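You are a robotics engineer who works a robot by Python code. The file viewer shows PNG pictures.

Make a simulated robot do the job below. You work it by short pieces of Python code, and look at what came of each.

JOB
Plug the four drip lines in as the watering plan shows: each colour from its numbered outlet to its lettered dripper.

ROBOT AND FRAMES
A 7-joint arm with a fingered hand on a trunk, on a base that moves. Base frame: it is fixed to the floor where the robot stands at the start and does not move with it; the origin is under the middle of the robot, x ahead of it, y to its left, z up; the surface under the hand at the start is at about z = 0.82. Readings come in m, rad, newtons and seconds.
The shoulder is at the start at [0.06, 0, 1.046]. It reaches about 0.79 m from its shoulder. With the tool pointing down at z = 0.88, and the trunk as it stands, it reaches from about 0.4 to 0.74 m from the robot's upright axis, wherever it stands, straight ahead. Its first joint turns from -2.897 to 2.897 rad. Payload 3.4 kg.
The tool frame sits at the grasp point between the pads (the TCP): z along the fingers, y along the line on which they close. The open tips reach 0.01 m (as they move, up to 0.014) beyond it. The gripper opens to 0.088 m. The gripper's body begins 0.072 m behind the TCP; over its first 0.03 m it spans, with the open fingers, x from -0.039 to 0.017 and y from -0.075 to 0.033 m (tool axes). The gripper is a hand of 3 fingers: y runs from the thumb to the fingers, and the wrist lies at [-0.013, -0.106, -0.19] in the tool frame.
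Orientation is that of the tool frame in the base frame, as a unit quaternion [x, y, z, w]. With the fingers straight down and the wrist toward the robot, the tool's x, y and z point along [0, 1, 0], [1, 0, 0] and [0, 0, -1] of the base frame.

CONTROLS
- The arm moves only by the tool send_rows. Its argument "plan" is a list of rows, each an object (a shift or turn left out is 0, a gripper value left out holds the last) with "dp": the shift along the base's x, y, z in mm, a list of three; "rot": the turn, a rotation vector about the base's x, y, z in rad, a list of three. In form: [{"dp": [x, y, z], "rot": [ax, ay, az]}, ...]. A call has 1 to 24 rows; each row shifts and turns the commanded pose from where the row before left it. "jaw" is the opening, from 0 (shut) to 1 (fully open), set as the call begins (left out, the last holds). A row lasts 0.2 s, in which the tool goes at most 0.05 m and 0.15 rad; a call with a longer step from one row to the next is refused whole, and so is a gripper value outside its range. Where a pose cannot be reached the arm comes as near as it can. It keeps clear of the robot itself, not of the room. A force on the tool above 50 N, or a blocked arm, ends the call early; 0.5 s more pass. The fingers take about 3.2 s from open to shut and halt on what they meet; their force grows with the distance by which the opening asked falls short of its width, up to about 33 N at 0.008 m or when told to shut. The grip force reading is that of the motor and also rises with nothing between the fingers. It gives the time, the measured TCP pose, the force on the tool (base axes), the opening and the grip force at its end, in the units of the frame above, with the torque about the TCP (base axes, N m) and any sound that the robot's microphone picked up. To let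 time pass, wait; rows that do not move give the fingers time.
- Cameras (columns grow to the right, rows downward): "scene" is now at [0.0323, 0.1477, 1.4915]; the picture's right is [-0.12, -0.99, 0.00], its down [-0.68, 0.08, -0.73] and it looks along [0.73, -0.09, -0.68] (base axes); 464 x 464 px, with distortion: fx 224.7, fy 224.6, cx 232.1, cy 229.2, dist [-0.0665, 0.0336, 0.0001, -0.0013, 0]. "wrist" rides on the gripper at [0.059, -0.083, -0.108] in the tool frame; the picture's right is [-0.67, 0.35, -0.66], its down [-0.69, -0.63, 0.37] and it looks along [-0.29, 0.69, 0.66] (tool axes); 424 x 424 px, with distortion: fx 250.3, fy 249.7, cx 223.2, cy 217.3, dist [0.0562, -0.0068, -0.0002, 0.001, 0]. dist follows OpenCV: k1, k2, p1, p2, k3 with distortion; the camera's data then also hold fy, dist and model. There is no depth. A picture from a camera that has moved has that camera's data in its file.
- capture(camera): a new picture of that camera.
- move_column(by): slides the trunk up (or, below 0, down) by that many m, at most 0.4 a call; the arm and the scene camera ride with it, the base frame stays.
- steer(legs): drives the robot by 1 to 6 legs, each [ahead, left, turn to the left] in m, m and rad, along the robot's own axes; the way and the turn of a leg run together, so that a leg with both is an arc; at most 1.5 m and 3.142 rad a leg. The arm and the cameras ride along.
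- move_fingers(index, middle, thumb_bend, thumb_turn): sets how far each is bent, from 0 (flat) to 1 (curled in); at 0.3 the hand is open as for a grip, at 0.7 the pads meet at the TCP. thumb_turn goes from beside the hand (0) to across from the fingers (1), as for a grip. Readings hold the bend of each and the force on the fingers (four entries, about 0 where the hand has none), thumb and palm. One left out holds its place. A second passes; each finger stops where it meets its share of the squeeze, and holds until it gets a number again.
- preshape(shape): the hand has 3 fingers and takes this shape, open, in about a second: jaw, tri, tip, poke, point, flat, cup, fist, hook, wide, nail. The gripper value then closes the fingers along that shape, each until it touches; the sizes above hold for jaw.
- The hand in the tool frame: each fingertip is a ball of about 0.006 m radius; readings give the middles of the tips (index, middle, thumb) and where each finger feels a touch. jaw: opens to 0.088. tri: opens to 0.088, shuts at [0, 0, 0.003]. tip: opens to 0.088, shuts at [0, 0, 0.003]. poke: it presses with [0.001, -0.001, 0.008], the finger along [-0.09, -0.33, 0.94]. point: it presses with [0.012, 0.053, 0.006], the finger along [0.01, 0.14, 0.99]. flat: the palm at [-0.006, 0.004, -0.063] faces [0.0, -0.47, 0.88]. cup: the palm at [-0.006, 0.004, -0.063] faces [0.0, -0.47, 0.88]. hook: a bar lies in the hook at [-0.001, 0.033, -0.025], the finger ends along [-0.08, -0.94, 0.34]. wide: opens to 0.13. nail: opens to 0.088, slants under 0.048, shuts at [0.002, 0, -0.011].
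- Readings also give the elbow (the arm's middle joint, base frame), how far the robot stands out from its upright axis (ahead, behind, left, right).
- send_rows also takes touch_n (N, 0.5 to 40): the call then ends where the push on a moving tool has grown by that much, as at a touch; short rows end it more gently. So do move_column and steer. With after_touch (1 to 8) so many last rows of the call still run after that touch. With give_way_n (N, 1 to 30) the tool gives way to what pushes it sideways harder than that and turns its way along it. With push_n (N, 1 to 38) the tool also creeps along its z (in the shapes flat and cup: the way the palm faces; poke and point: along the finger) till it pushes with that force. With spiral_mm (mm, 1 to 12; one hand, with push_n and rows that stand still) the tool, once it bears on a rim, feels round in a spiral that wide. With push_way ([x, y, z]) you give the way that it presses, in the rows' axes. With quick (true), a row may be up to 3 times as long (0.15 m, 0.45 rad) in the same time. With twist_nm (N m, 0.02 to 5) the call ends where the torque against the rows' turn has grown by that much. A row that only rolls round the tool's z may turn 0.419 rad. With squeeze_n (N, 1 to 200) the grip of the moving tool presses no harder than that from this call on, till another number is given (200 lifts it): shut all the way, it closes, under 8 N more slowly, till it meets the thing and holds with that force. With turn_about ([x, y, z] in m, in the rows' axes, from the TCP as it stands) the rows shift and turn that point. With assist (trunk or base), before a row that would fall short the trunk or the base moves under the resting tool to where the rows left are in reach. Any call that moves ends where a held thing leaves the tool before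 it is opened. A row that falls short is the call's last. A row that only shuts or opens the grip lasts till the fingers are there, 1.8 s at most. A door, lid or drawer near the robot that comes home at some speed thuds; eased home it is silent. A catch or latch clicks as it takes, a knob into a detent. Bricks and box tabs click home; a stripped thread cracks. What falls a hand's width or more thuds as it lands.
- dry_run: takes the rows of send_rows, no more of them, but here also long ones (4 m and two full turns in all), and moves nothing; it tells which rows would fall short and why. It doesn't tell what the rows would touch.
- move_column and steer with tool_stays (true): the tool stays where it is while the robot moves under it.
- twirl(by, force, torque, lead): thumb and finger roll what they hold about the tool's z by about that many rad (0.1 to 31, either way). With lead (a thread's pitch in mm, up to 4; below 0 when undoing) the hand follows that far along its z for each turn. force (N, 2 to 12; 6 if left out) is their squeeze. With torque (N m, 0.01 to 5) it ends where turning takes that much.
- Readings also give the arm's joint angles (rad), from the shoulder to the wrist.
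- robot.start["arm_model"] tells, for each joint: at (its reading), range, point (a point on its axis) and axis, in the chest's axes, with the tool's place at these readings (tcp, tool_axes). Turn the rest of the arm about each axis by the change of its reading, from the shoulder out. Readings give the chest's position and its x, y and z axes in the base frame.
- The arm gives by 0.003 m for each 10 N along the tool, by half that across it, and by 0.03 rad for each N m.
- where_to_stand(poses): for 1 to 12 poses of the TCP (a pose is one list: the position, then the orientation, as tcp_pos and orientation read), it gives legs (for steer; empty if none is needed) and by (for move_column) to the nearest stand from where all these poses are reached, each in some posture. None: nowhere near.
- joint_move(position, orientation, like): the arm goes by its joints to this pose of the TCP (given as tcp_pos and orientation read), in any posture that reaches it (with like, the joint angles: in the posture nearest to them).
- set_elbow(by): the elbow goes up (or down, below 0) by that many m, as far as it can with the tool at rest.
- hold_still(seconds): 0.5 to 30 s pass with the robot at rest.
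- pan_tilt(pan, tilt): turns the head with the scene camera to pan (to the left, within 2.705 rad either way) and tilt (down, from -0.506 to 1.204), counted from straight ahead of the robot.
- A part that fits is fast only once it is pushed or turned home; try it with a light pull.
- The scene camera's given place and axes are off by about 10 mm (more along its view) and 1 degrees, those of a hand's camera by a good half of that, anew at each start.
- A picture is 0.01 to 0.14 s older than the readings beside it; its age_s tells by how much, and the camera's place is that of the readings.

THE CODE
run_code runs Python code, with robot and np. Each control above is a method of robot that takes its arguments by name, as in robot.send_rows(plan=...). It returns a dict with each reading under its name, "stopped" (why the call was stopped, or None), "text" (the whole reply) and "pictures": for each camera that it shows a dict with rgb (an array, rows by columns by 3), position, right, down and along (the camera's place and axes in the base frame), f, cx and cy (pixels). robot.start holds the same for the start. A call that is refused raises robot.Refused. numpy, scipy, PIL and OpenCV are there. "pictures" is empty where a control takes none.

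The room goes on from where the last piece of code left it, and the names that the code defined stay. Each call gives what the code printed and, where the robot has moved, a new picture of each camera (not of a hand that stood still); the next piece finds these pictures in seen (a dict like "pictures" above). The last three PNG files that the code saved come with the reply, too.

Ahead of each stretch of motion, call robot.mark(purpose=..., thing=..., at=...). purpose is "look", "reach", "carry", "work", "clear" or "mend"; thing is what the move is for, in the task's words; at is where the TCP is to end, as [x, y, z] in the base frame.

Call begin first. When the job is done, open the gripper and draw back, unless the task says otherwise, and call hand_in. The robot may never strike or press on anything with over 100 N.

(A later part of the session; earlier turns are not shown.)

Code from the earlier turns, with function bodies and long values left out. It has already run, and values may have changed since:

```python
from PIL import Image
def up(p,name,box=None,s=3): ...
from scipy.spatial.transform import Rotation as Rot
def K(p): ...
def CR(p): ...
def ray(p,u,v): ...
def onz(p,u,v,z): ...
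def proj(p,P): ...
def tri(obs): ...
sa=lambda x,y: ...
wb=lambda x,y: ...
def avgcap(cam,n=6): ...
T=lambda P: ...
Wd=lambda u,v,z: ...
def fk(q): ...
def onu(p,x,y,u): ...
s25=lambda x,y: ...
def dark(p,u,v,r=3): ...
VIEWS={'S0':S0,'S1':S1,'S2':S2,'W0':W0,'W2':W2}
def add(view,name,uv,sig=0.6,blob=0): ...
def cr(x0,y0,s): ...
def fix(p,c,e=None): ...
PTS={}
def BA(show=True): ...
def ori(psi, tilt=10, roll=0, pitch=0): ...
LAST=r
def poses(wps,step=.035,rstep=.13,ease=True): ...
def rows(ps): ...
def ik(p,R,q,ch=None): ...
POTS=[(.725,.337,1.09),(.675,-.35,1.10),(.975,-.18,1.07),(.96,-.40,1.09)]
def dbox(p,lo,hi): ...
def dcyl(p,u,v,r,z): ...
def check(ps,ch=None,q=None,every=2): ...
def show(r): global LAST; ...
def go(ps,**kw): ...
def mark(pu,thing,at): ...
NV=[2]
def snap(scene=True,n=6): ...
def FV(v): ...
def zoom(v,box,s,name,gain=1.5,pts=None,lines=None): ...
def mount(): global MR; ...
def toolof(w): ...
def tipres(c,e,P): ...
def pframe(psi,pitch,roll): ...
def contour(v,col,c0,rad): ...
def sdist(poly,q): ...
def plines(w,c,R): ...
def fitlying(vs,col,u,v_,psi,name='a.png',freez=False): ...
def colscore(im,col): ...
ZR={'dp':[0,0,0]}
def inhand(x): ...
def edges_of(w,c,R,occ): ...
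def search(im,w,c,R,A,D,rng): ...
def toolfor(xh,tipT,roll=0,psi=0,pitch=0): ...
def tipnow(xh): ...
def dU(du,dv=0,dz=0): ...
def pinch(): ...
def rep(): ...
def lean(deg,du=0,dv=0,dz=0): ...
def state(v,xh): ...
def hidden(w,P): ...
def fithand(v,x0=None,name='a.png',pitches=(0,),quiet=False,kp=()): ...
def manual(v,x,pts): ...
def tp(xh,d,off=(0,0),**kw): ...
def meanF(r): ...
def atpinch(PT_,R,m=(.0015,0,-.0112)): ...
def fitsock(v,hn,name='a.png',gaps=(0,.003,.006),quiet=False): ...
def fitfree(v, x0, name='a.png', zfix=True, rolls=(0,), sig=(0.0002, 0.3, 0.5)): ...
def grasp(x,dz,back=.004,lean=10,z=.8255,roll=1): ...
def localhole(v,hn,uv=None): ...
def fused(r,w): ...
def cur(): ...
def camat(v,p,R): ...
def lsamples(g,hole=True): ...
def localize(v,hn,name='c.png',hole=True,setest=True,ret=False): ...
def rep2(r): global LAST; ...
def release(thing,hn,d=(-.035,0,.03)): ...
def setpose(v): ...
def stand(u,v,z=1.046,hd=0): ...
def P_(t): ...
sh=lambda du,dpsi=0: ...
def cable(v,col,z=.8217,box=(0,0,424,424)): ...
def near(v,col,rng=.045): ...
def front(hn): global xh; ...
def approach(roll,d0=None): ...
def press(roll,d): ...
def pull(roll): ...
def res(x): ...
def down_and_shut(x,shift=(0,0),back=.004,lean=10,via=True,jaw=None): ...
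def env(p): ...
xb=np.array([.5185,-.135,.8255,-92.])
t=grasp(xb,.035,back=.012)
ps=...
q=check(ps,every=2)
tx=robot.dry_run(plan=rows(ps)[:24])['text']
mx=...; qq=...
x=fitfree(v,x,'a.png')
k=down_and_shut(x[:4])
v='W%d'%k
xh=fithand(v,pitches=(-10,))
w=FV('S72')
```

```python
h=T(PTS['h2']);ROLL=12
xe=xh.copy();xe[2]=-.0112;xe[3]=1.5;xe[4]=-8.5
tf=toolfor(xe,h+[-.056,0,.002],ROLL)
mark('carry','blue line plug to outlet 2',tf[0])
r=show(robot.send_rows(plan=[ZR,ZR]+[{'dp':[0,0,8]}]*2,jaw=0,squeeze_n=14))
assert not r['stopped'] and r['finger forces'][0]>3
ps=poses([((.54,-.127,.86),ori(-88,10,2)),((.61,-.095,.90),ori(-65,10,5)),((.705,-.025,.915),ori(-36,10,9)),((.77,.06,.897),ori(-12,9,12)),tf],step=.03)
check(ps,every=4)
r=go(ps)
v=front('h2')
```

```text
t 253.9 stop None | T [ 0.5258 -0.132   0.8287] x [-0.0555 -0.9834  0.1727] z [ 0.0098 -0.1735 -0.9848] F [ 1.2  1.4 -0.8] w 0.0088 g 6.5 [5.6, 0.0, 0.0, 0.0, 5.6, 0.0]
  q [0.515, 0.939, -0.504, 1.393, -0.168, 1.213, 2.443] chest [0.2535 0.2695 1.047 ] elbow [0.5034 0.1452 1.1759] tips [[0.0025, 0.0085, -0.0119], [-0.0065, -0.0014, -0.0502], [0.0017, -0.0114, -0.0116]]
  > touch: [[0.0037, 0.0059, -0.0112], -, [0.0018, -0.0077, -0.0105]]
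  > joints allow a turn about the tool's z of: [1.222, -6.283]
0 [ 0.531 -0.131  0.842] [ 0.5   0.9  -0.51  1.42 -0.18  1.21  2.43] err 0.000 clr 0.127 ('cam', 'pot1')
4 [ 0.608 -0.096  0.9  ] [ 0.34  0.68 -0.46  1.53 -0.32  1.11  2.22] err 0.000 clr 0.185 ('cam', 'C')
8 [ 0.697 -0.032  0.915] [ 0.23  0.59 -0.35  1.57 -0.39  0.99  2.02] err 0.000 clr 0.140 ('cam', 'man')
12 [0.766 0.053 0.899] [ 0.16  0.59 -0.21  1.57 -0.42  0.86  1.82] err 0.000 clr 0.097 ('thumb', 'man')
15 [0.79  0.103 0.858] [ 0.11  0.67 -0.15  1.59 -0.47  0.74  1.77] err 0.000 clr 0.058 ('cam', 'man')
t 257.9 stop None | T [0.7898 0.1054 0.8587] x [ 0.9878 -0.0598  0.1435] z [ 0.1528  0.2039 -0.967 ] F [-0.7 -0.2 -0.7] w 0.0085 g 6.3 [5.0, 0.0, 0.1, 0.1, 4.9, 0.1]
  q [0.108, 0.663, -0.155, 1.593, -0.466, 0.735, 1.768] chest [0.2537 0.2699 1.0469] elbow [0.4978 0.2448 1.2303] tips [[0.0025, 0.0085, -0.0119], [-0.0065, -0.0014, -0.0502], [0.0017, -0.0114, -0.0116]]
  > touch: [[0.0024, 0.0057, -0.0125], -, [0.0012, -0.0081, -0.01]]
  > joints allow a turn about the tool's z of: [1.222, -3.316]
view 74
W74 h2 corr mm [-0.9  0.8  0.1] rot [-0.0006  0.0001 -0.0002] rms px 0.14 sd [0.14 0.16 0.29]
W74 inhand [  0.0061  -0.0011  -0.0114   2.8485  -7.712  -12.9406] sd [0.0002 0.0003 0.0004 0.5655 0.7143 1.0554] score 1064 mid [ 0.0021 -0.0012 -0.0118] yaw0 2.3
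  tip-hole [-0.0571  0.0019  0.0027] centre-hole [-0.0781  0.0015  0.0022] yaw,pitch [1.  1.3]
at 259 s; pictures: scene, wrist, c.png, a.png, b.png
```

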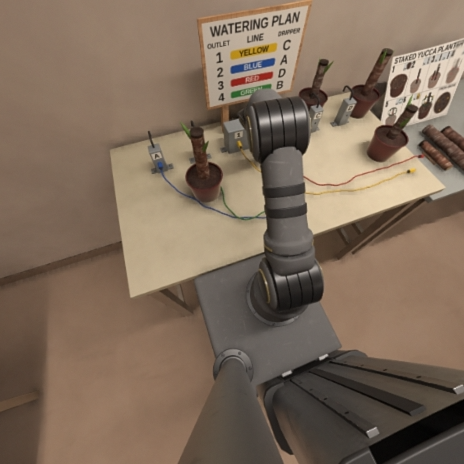

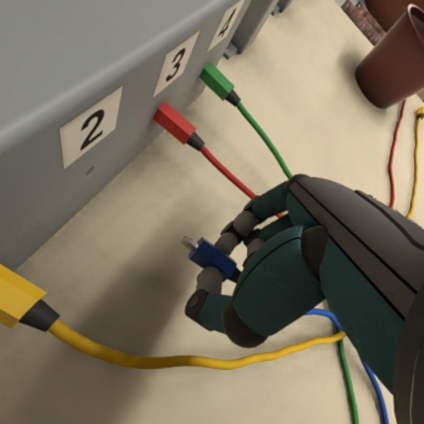

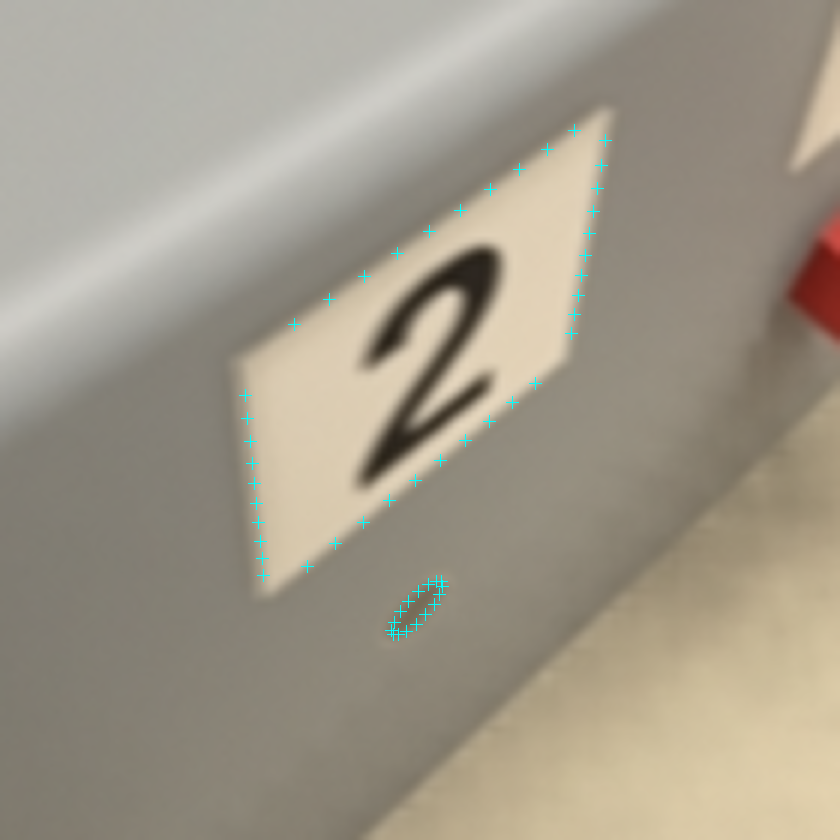

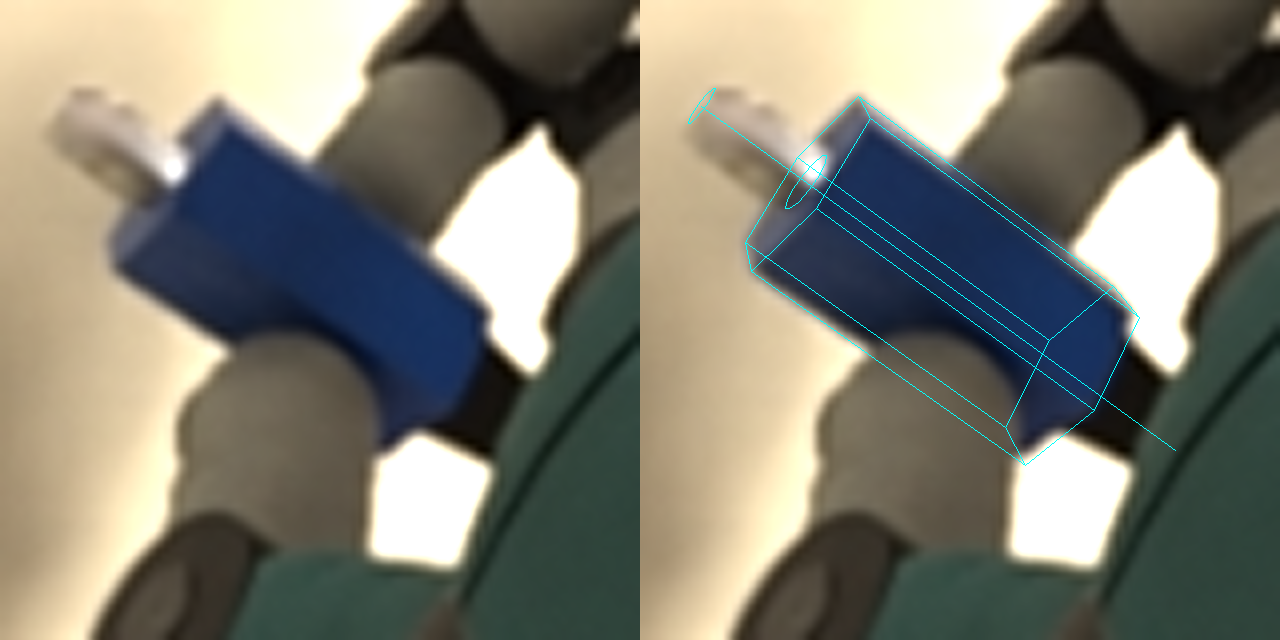

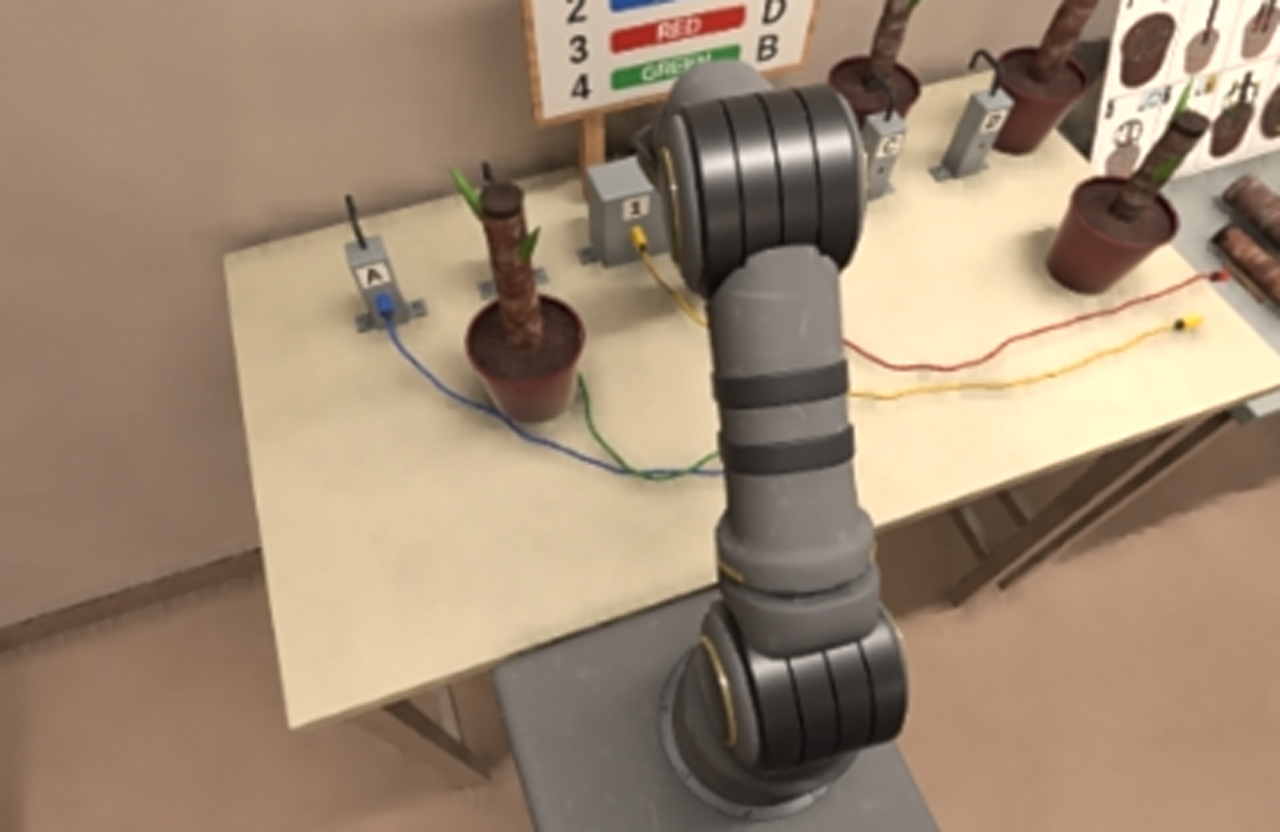

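```python
zoom(v,(280,280,400,424),6,'c.png',1.4)
mark('work','blue line plug into outlet 2',toolfor(xh,h+[.009,0,0],ROLL)[0])
d,F,M=approach(ROLL)
k=snap(False);v='W%d'%k;setpose(v);xh2=fithand(v,x0=xh);state(v,xh2)
w=FV(v);p,Rt=toolof(VIEWS[v]);c,Rh=inhand(xh);zoom(v,(160,210,260,310),8,'b.png',1.7,pts=proj(w,np.array([PTS['h2']])),lines=plines(w,p+Rt@c,Rt@Rh))
```

```text
t 260.7 tip [-2.8 -1.6  0.1] pinch [-27.8  -1.    0.2] F [ 0.4 -0.2 -0.3] M [ 0.027 -0.018  0.018] ff [5.0, 0.0, 0.1, 0.0, 5.0, 0.1] tips [0.0025, 0.0085, -0.0119] [0.0017, -0.0114, -0.0116] ['touch: [[0.0025, 0.0058, -0.0117], -, [0.0024, -0.0078, -0.0098]]']
view 75
W75 inhand [  0.0064  -0.0011  -0.0112  -1.1351  -9.4767 -11.3102] sd [0.0005 0.0004 0.0005 3.4603 4.1414 1.2957] score 468 mid [ 0.0021 -0.0012 -0.0118] yaw0 2.3
  tip-hole [-0.0025 -0.0029 -0.001 ] centre-hole [-0.0235 -0.0016  0.0001] yaw,pitch [-3.5 -2.9]
at 261 s; pictures: scene, wrist, c.png, a.png, b.png
```

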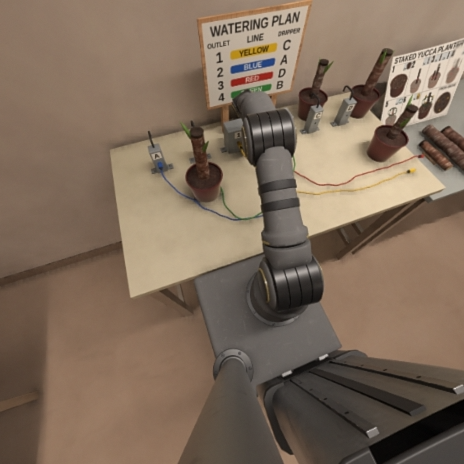

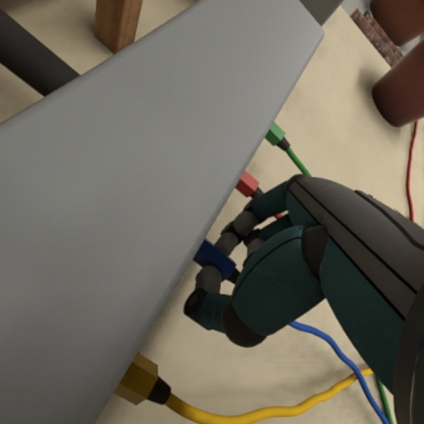

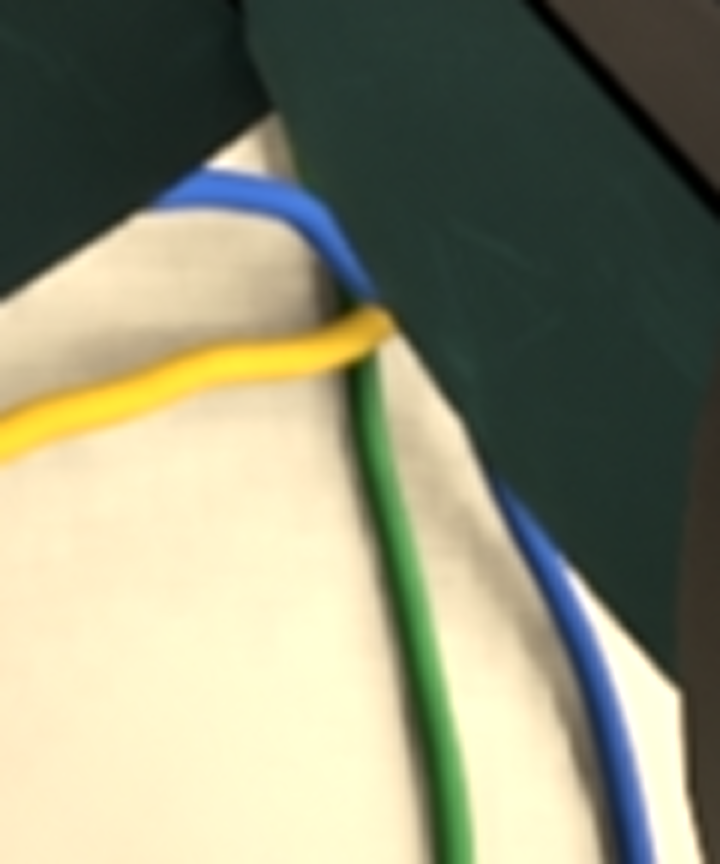

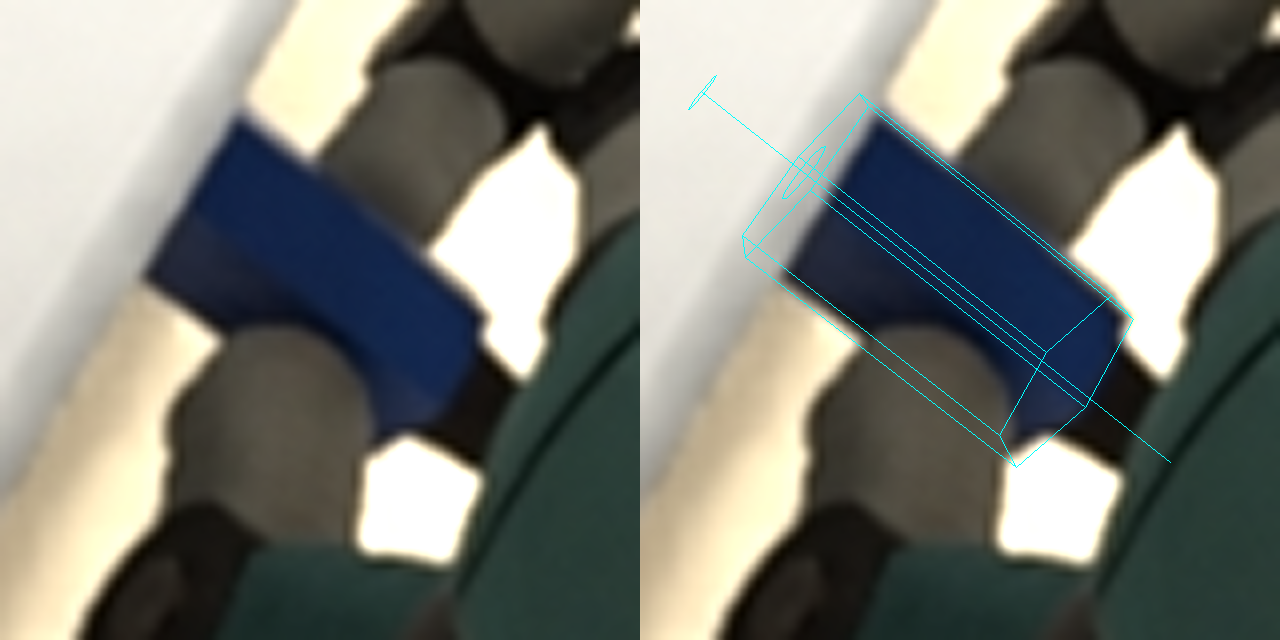

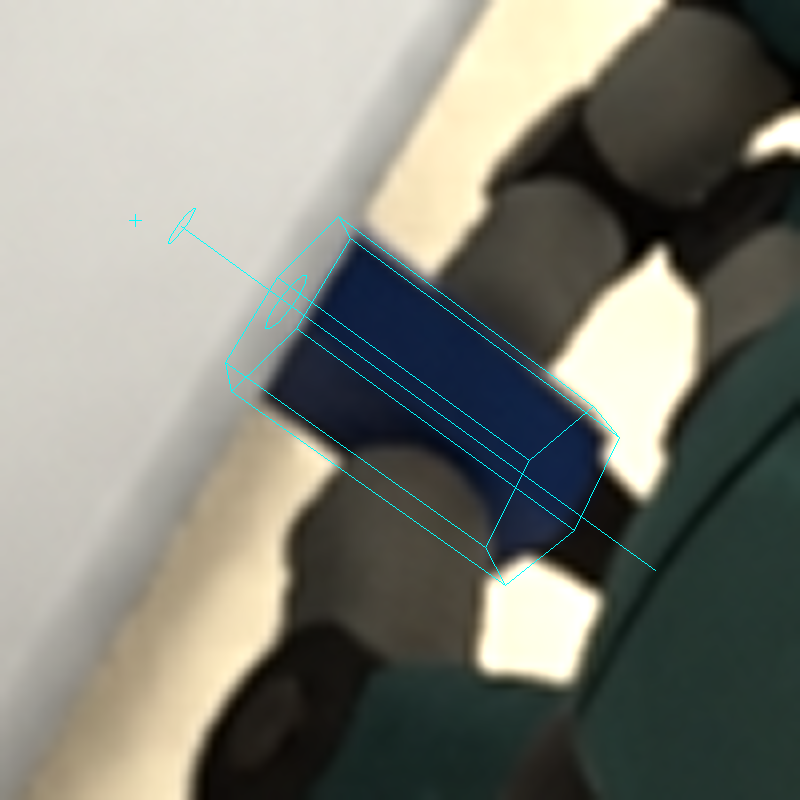

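```python
def press(roll,d,c=None):
    ts=np.array([np.cos(np.radians(roll)),np.sin(np.radians(roll))])
    c=-np.clip(d[1:]*1000,-1.5,1.5)*.5 if c is None else np.array(c)
    d,F,M=rep2(robot.send_rows(plan=[dU(1.2,*c),dU(1.5),dU(1.5+max(0,-d[0]*1000-2)*.6)]+[ZR]*2))
    if F[0]<-4.2 or np.hypot(*F[1:])>2.5: print('resistance at the mouth');return False
    ff=ts*2.0+[0,-1.0]
    r=robot.send_rows(plan=[dU(1.6,*(ff/4))]*4+[ZR]*2);d,F,M=rep2(r)
    for i in range(4):
        if 'snap' in r['text']:return True
        if F[0]<-15.5 or r['stopped']:return False
        c=np.clip(np.array([-M[2],M[1]])/.035*.6,-1.5,1.5)+ts*.3;du=3.4 if np.hypot(*M[1:])<.06 else 1.5
        r=robot.send_rows(plan=[dU(du/3,*(c/3))]*3+[ZR]*2);d,F,M=rep2(r)
    return 'snap' in r['text']
ok=press(ROLL,d,(1.2,0));print(ok)
if ok: F=pull(ROLL)
k=snap(False);v='W%d'%k;setpose(v);zoom(v,(130,170,290,330),6,'b.png',1.6)
```

```text
t 262.5 tip [ 2.7 -0.2 -0.7] pinch [-22.8   0.1  -1.6] F [-2.1  0.7 -0. ] M [-0.     0.037  0.036] ff [5.9, 0.1, 0.0, 0.0, 6.6, 0.0] tips [0.0013, 0.0094, -0.0103] [0.0017, -0.0114, -0.0116] ['touch: [[0.0018, 0.0057, -0.011], -, [0.0031, -0.0077, -0.0104]]']
t 263.8 tip [ 6.4 -0.1 -1.4] pinch [-17.6  -0.4  -1.9] F [-7.8 -0.3 -0.6] M [ 0.024 -0.004 -0.04 ] ff [10.9, 0.0, 0.0, 0.0, 10.4, 0.1] tips [0.004, 0.01, -0.0102] [0.0021, -0.0106, -0.0124] ['touch: [[0.0037, 0.0062, -0.0102], -, [0.002, -0.0073, -0.0104]]']
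t 265.1 tip [9.9 1.9 0.2] pinch [-14.5   1.9  -0.7] F [-9.6  0.3 -0.1] M [-0.009  0.013  0.039] ff [12.2, 0.0, 0.1, 0.0, 12.5, 0.0] tips [0.003, 0.0093, -0.0095] [0.0021, -0.0106, -0.0124] ['touch: [[0.0031, 0.0064, -0.0115], -, [0.0003, -0.0065, -0.0108]]']
t 266.2 tip [11.8  1.   0.9] pinch [-12.6   1.    0.1] F [-12.8   0.3  -0.5] M [-0.016 -0.007  0.001] ff [12.4, 0.1, 0.0, 0.0, 12.3, 0.0] tips [0.003, 0.0093, -0.0095] [0.0021, -0.0106, -0.0124] ['touch: [[0.0017, 0.0058, -0.0109], -, [0.0023, -0.0077, -0.0113]]']
t 267.3 tip [14.4  1.   1.3] pinch [-10.1   1.    0.4] F [-11.    0.4   0.4] M [-0.002 -0.017  0.044] ff [12.3, 0.0, 0.0, 0.0, 12.8, 0.1] tips [0.003, 0.0093, -0.0095] [0.0021, -0.0106, -0.0124] ['touch: [[0.002, 0.0062, -0.0107], -, [0.0019, -0.0072, -0.0108]]', 'heard: snap']
True
t 268.6 tip [12.1  1.9  0.7] pinch [-11.3   1.9  -0.2] F [ 0.2 -1.   0.9] M [-0.038  0.017  0.046] ff [13.3, 0.0, 0.0, 0.0, 12.5, 0.0] tips [0.003, 0.0093, -0.0095] [0.0041, -0.0109, -0.0122] ['touch: [[0.0027, 0.0058, -0.0103], -, [0.004, -0.0069, -0.0106]]']
view 76
at 269 s; pictures: scene, wrist, b.png
```

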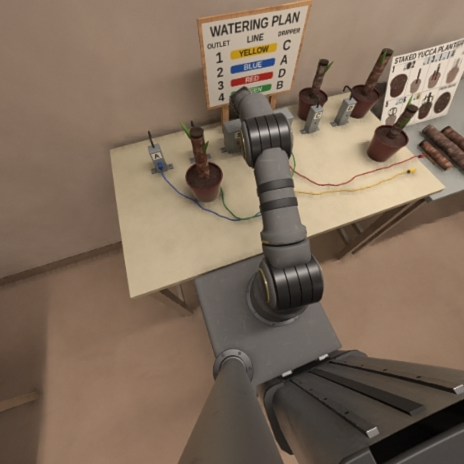

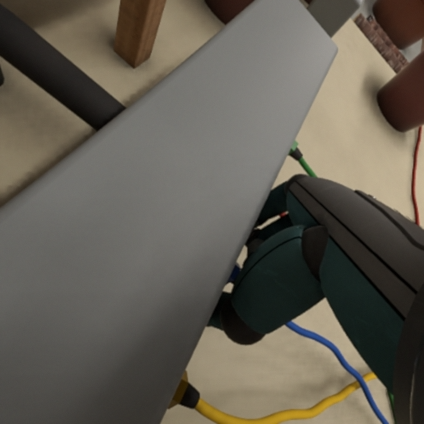

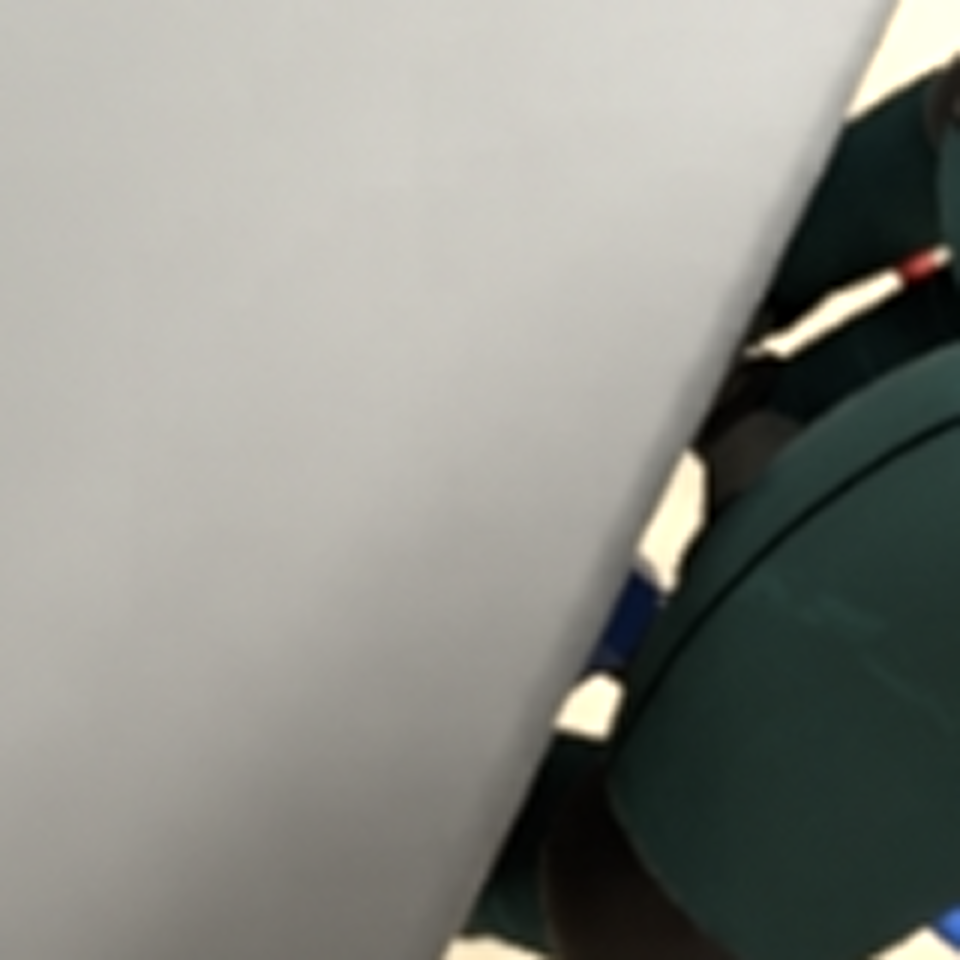

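```python
d,F,M=rep2(robot.send_rows(plan=[dU(-1.6)]+[ZR]*3))
if F[0]>1.5:
    x=release('blue line plug in outlet 2','h2',(-.08,-.005,.05))
    k=NV[0];zoom('S%d'%k,(90,60,464,320),3.2,'b.png',1.2);zoom('W%d'%k,(0,0,424,424),2.2,'a.png',1.3)
```

```text
t 269.6 tip [10.9  2.2  0.6] pinch [-11.8   2.2  -0.2] F [ 3.4 -1.9  1.5] M [0.02  0.034 0.101] ff [13.5, 0.0, 0.0, 0.1, 12.1, 0.0] tips [0.003, 0.0093, -0.0095] [0.0056, -0.0109, -0.0122] ['touch: [[0.0037, 0.0061, -0.0112], -, [0.005, -0.0072, -0.0107]]']
t 271.8 stop None | T [0.8551 0.106  0.857 ] x [ 0.9903 -0.0771  0.1156] z [ 0.1291  0.2031 -0.9706] F [-0.8 -0.6  0.9] w 0.0244 g 0.0 [0.0, 0.5, 0.0, 0.0, 0.0, 0.0]
  q [0.124, 0.932, -0.12, 1.122, -0.394, 0.967, 1.695] chest [0.2521 0.2702 1.0454] elbow [0.5399 0.2369 1.1759] tips [[0.0019, 0.019, -0.0111], [-0.0066, -0.0037, -0.0417], [0.0024, -0.0192, -0.0108]]
  > touch: [-, [-0.0057, 0.0009, -0.0204], -]
  > joints allow a turn about the tool's z of: [0.349, -2.618]
t 273.9 stop None | T [0.7762 0.1023 0.9075] x [ 0.9901 -0.0771  0.1176] z [ 0.1309  0.2009 -0.9708] F [-0.   0.7  0.6] w 0.0244 g 0.0 [0.0, 0.0, 0.1, 0.1, 0.0, 0.1]
  q [0.105, 0.55, -0.169, 1.597, -0.429, 0.862, 1.696] chest [0.2519 0.2703 1.0454] elbow [0.4761 0.2491 1.2512] tips [[0.0017, 0.0183, -0.0104], [-0.0065, -0.0034, -0.04], [0.0024, -0.0192, -0.0108]]
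  > joints allow a turn about the tool's z of: [1.396, -3.491]
view 77
W77 h2 corr mm [-0.6  0.4 -0.2] rot [-0.      0.0002  0.0001] rms px 0.09 sd [0.17 0.16 0.44]
W77 h2 gap,dv,dz mm [-0.3  0.3  0. ] yaw pitch roll [-1.6  6.1 -9.9] score 1294
at 274 s; pictures: scene, wrist, c.png, b.png, a.png
```

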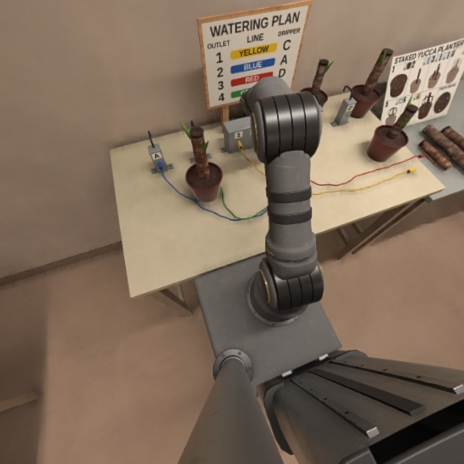

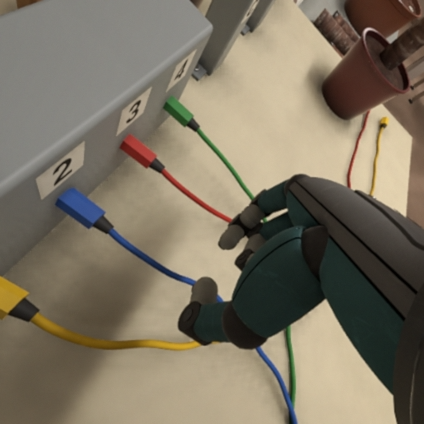

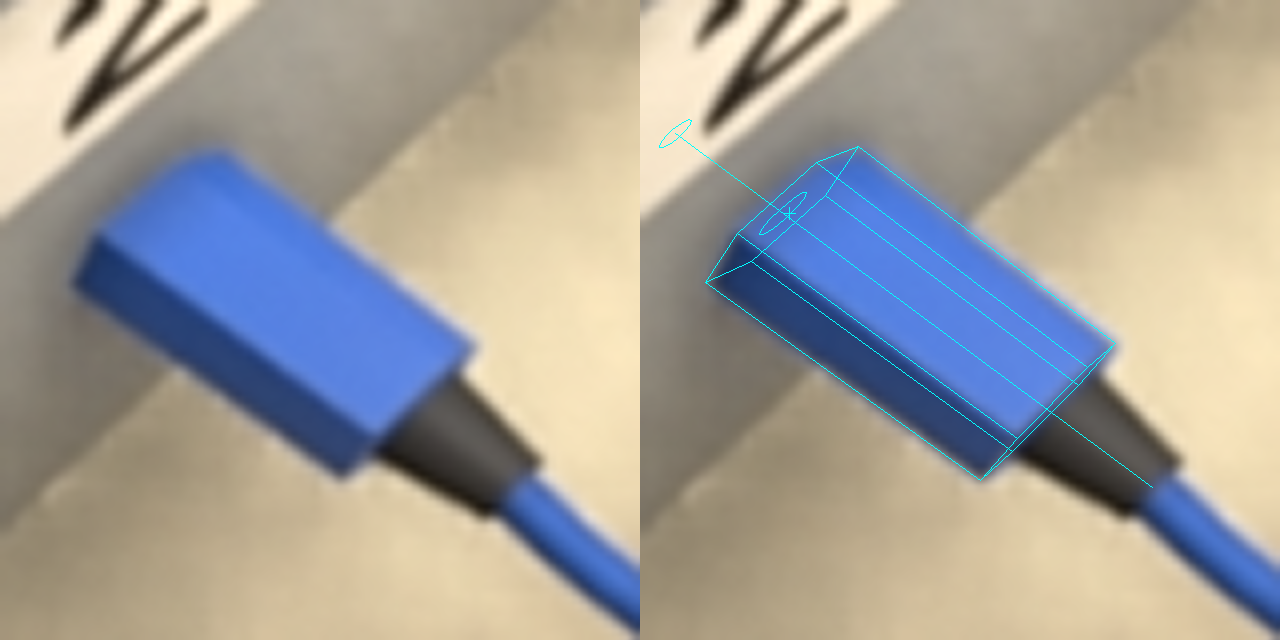

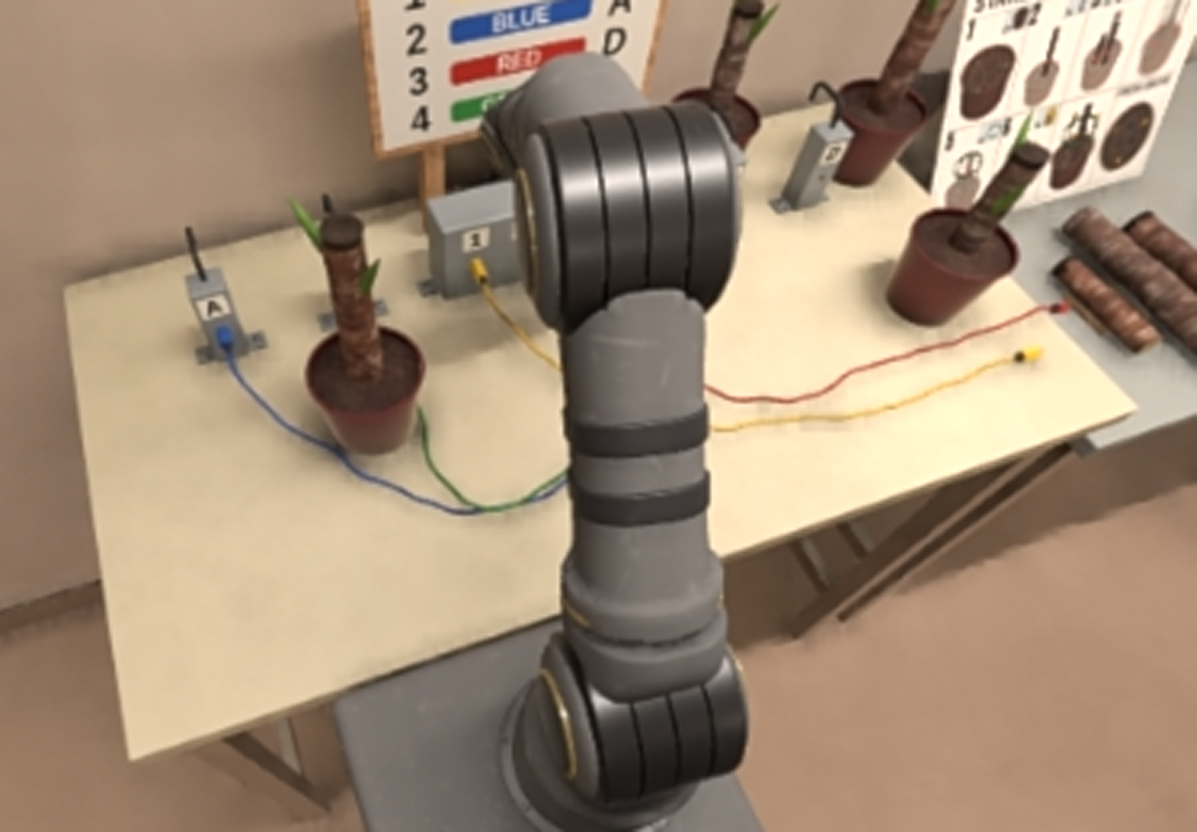

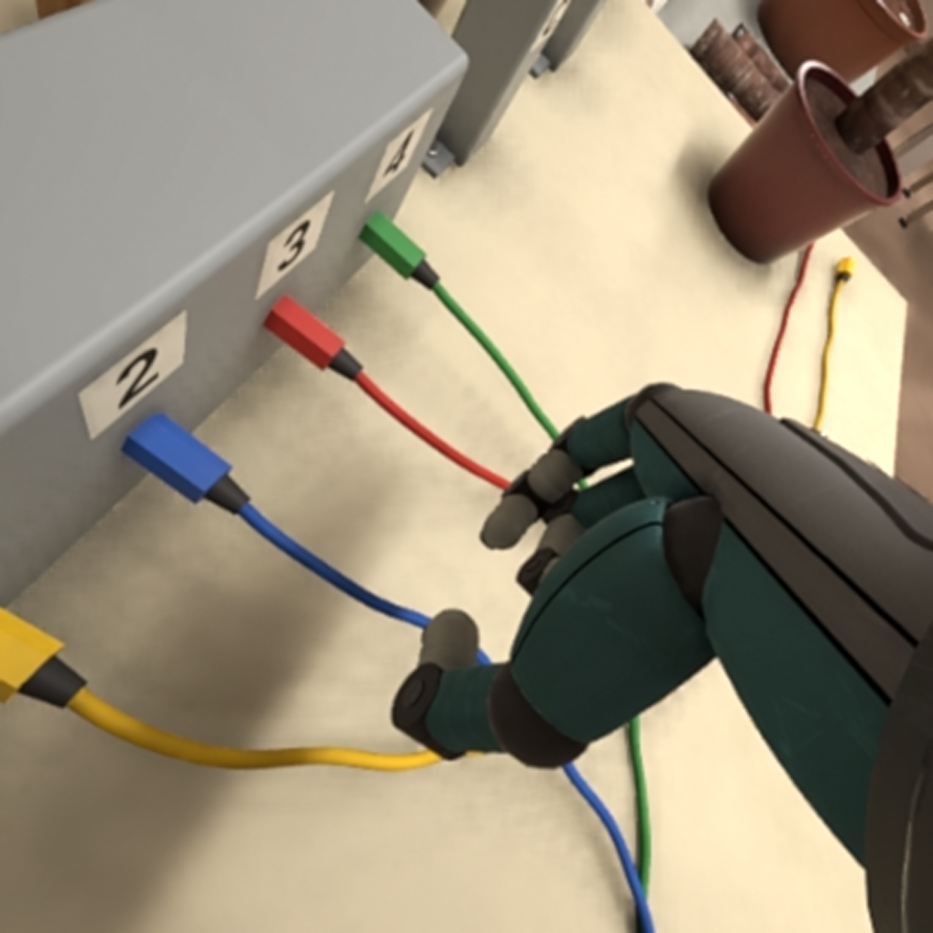

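```python
print(POTS,{k:T(v).round(3) for k,v in PTS.items()})
def circ(w,c,r):
    d=c-w['position'];d/=np.linalg.norm(d);a=np.cross(d,[0,0,1]);a/=np.linalg.norm(a);b=np.cross(d,a)
    return proj(w,c+r*np.array([np.cos(t)*a+np.sin(t)*b for t in np.linspace(0,6.284,40)]))
ims=[]
for v in ('S72','S71','S59','S63'):
    r=VIEWS[v]['r'];p=np.array(r['tcp_pos']);R=Rot.from_quat(r['orientation']).as_matrix();w=FV(v)
    wr=p+R@[-.013,-.106,-.19];q=proj(w,wr)[0].astype(int)
    ims.append(zoom(v,(q[0]-45,q[1]-35,q[0]+45,q[1]+75),6,None,1.3,lines=[circ(w,wr,.04),circ(w,wr,.05),proj(w,np.array([wr,p]))]))
Image.fromarray(np.vstack([np.hstack(ims[:2]),np.hstack(ims[2:])])).save('a.png')
zoom('S77',(350,80,450,190),9,'b.png',1.2);zoom('S63',(300,100,400,210),9,'c.png',1.2);
```

```text
[(0.729, 0.3345, 1.08), (0.678, -0.362, 1.04), (0.975, -0.18, 1.07), (0.96, -0.4, 1.09)] {'A': array([0.872, 0.462, 0.868]), 'B': array([0.872, 0.312, 0.868]), 'BL': array([1.069, 0.645, 0.819]), 'C': array([ 0.872, -0.168,  0.868]), 'D': array([ 0.871, -0.317,  0.868]), 'FL': array([0.452, 0.643, 0.819]), 'blueL': array([0.525, 0.494, 0.827]), 'blueR': array([ 0.526, -0.264,  0.827]), 'boardBL': array([0.985, 0.24 , 0.949]), 'boardTL': array([0.981, 0.241, 1.209]), 'cane': array([0.733, 0.333, 1.072]), 'greenL': array([0.615, 0.6  , 0.827]), 'greenR': array([ 0.591, -0.159,  0.826]), 'h1': array([0.872, 0.162, 0.868]), 'h2': array([0.872, 0.102, 0.868]), 'h3': array([0.872, 0.042, 0.868]), 'h4': array([ 0.872, -0.018,  0.869]), 'leaf': array([0.757, 0.365, 1.093]), 'manbl': array([0.877, 0.199, 0.82 ]), 'manbr': array([ 0.873, -0.056,  0.82 ]), 'mantl': array([0.876, 0.2  , 0.92 ]), 'mantlb': array([0.929, 0.199, 0.923]), 'redL': array([0.65 , 0.527, 0.827]), 'redR': array([ 0.646, -0.23 ,  0.827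]), 'yelL': array([0.558, 0.325, 0.826]), 'redtip': array([0.651, 0.545, 0.824])}
at 274 s; pictures: a.png, b.png, c.png
```

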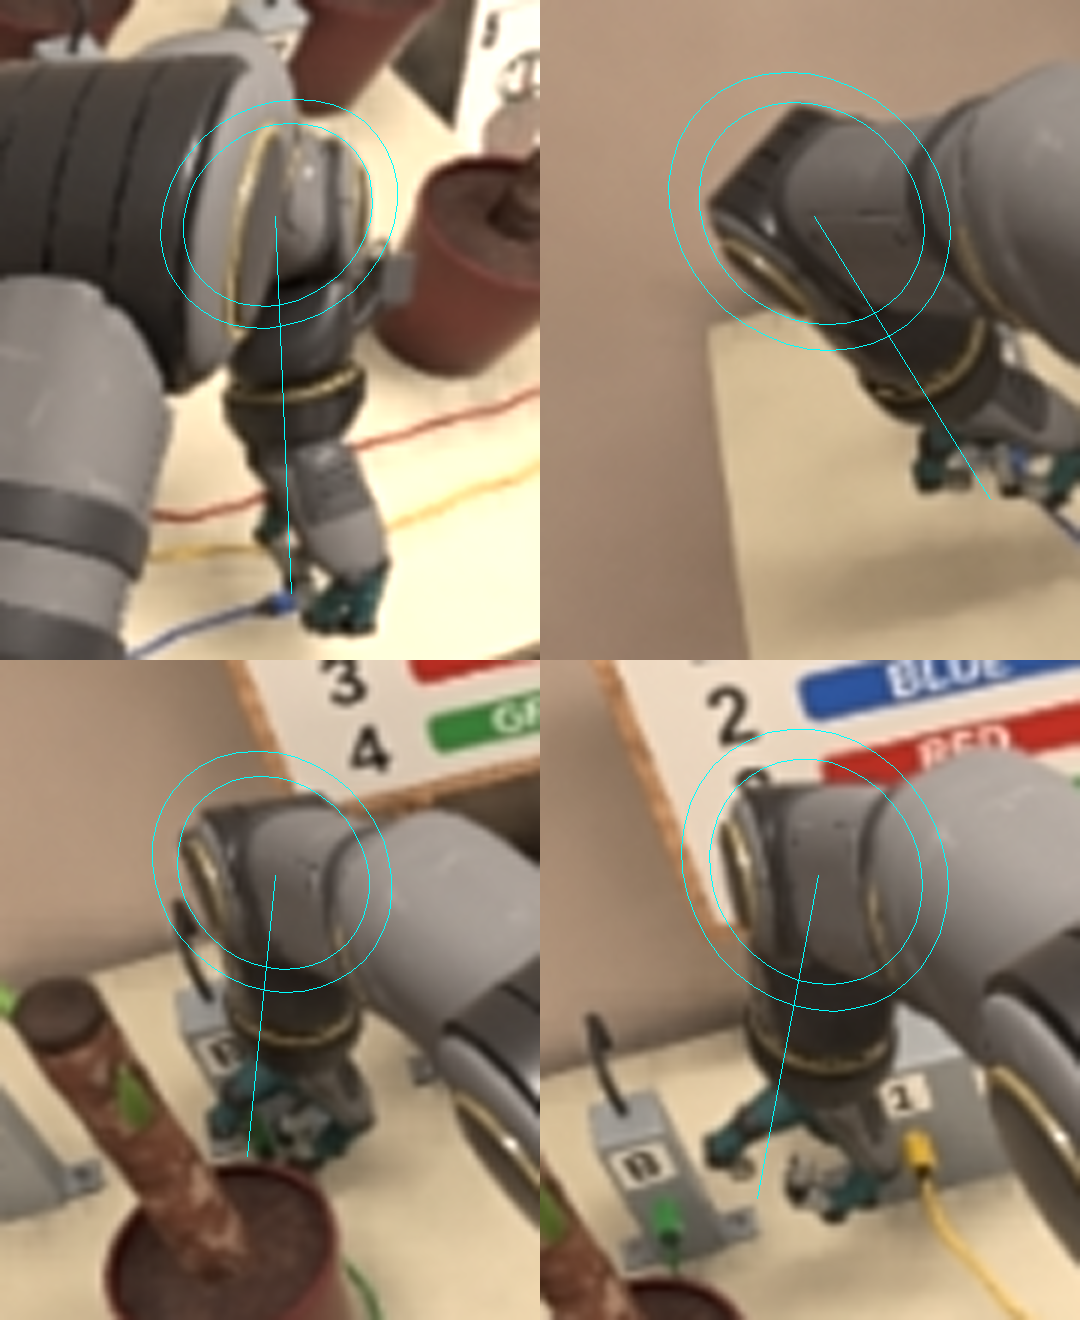

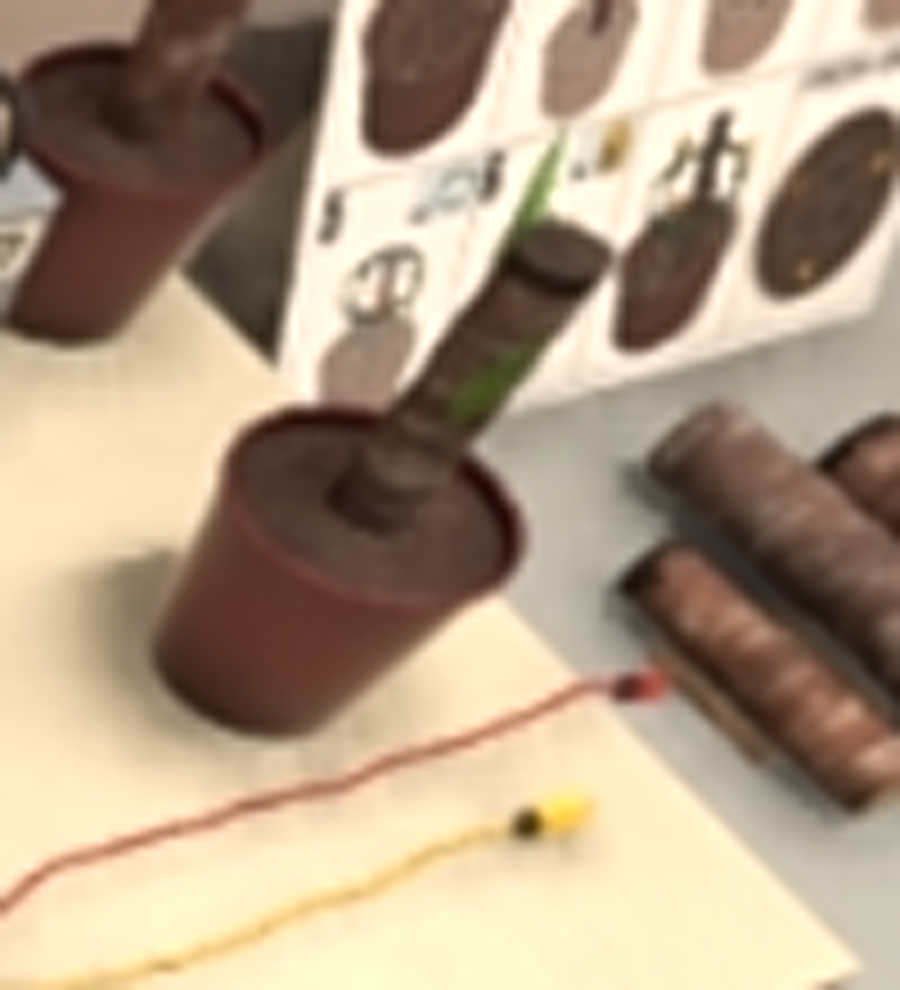

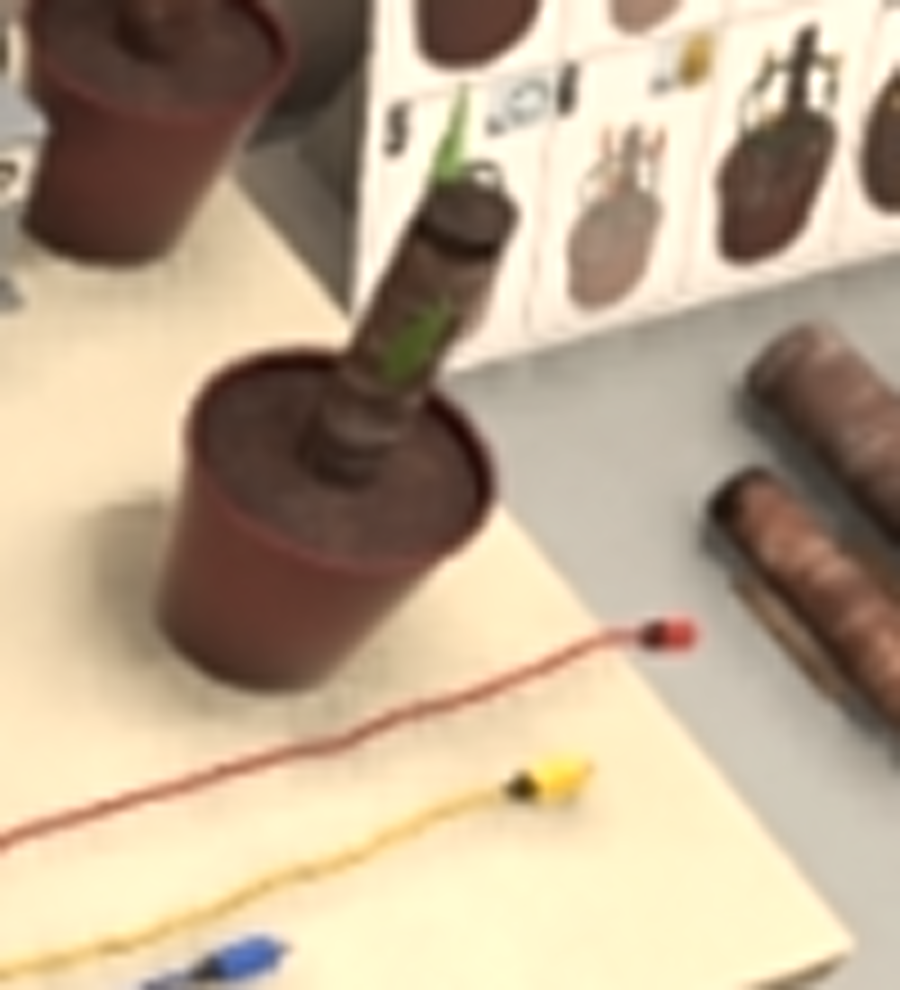

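```python
a=lambda x,y:(FV('S77'),350+x/9-.5,80+y/9-.5);b=lambda x,y:(FV('S63'),300+x/9-.5,100+y/9-.5)
for nm,p1,p2 in [('canetop',(560,250),(468,210)),('leafback',(565,125),(466,85)),('leaffront',(535,345),(447,303)),('rim',(375,503),(340,455)),('red',(648,686),(678,635)),('yel',(563,813),(558,778)),('yelsleeve',(525,823),(518,788)),('corner',(862,972),(853,942))]:
    P,e=tri([a(*p1),b(*p2)]);print(nm,T(P),e,T(onz(*a(*p1),.8255)),T(onz(*b(*p2),.8255)))
print(robot.start['stands out'],[ (k,VIEWS[k]['r']['stands out']) for k in ('W57','W64','W72','W77')])
print(list(VIEWS.keys()))
zoom('S63',(280,180,420,320),6,'a.png',1.8);zoom('W72',(300,130,424,260),7,'b.png',1.8);
```

```text
canetop [ 0.6829 -0.3674  1.0132] [0.0001, 0.0001] [ 0.8635 -0.6867  0.8255] [ 0.8632 -0.5917  0.8255]
leafback [ 0.7159 -0.3763  1.0364] [0.0006, 0.0006] [ 0.9472 -0.7602  0.8255] [ 0.9445 -0.6457  0.8255]
leaffront [ 0.6607 -0.3537  0.995 ] [0.0007, 0.0007] [ 0.8081 -0.6249  0.8255] [ 0.8107 -0.5444  0.8255]
rim [ 0.6769 -0.3608  0.91  ] [0.0002, 0.0002] [ 0.7419 -0.4767  0.8255] [ 0.7426 -0.4423  0.8255]
red [ 0.6153 -0.5419  0.8081] [0.0001, 0.0001] [ 0.6057 -0.5169  0.8255] [ 0.6055 -0.5229  0.8255]
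yel [ 0.5572 -0.4255  0.8295] [0.0, 0.0] [ 0.5592 -0.4308  0.8255] [ 0.5591 -0.4293  0.8255]
yelsleeve [ 0.5591 -0.4088  0.8277] [0.0001, 0.0001] [ 0.5601 -0.4115  0.8255] [ 0.5603 -0.4108  0.8255]
corner [ 0.455  -0.5037  0.815 ] [0.0016, 0.0016] [ 0.45   -0.4884  0.8255] [ 0.4534 -0.4934  0.8255]
[0.523, 0.245, 0.238, 0.237] [('W57', [0.58, 0.272, 0.263, 0.27]), ('W64', [0.321, 0.272, 0.49, 0.27]), ('W72', [0.426, 0.272, 0.26, 0.452]), ('W77', [0.589, 0.272, 0.26, 0.278])]
['S0', 'S1', 'S2', 'W0', 'W2', 'W3', 'S3', 'W4', 'S4', 'W5', 'W6', 'W7', 'W8', 'W9', 'W10', 'W11', 'W12', 'W13', 'S13', 'W14', 'W15', 'S15', 'W16', 'W17', 'W18', 'W19', 'W20', 'W21', 'W22', 'W23', 'W24', 'W25', 'W26', 'W27', 'W28', 'W29', 'W30', 'W31', 'S31', 'W32', 'S32', 'W33', 'W34', 'W35', 'W36', 'W37', 'S37', 'W38', 'W39', 'W40', 'S40', 'W41', 'W42', 'W43', 'W44', 'W45', 'S45', 'W46', 'S46', 'W47', 'W48', 'W49', 'W50', 'W51', 'W52', 'S52', 'W53', 'S53', 'W54', 'S54', 'W55', 'W56', 'W57', 'S57', 'W58', 'S58', 'W59', 'S59', 'W60', 'W61', 'W62', 'W63', 'S63', 'W64', 'W65', 'W66', 'S66', 'W67', 'S67', 'W68', 'S68', 'W69', 'W70', 'W71', 'S71', 'W72', 'S72', 'W73', 'W74', 'S74', 'W75', 'W76', 'W77', 'S77']
at 274 s; pictures: a.png, b.png
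```

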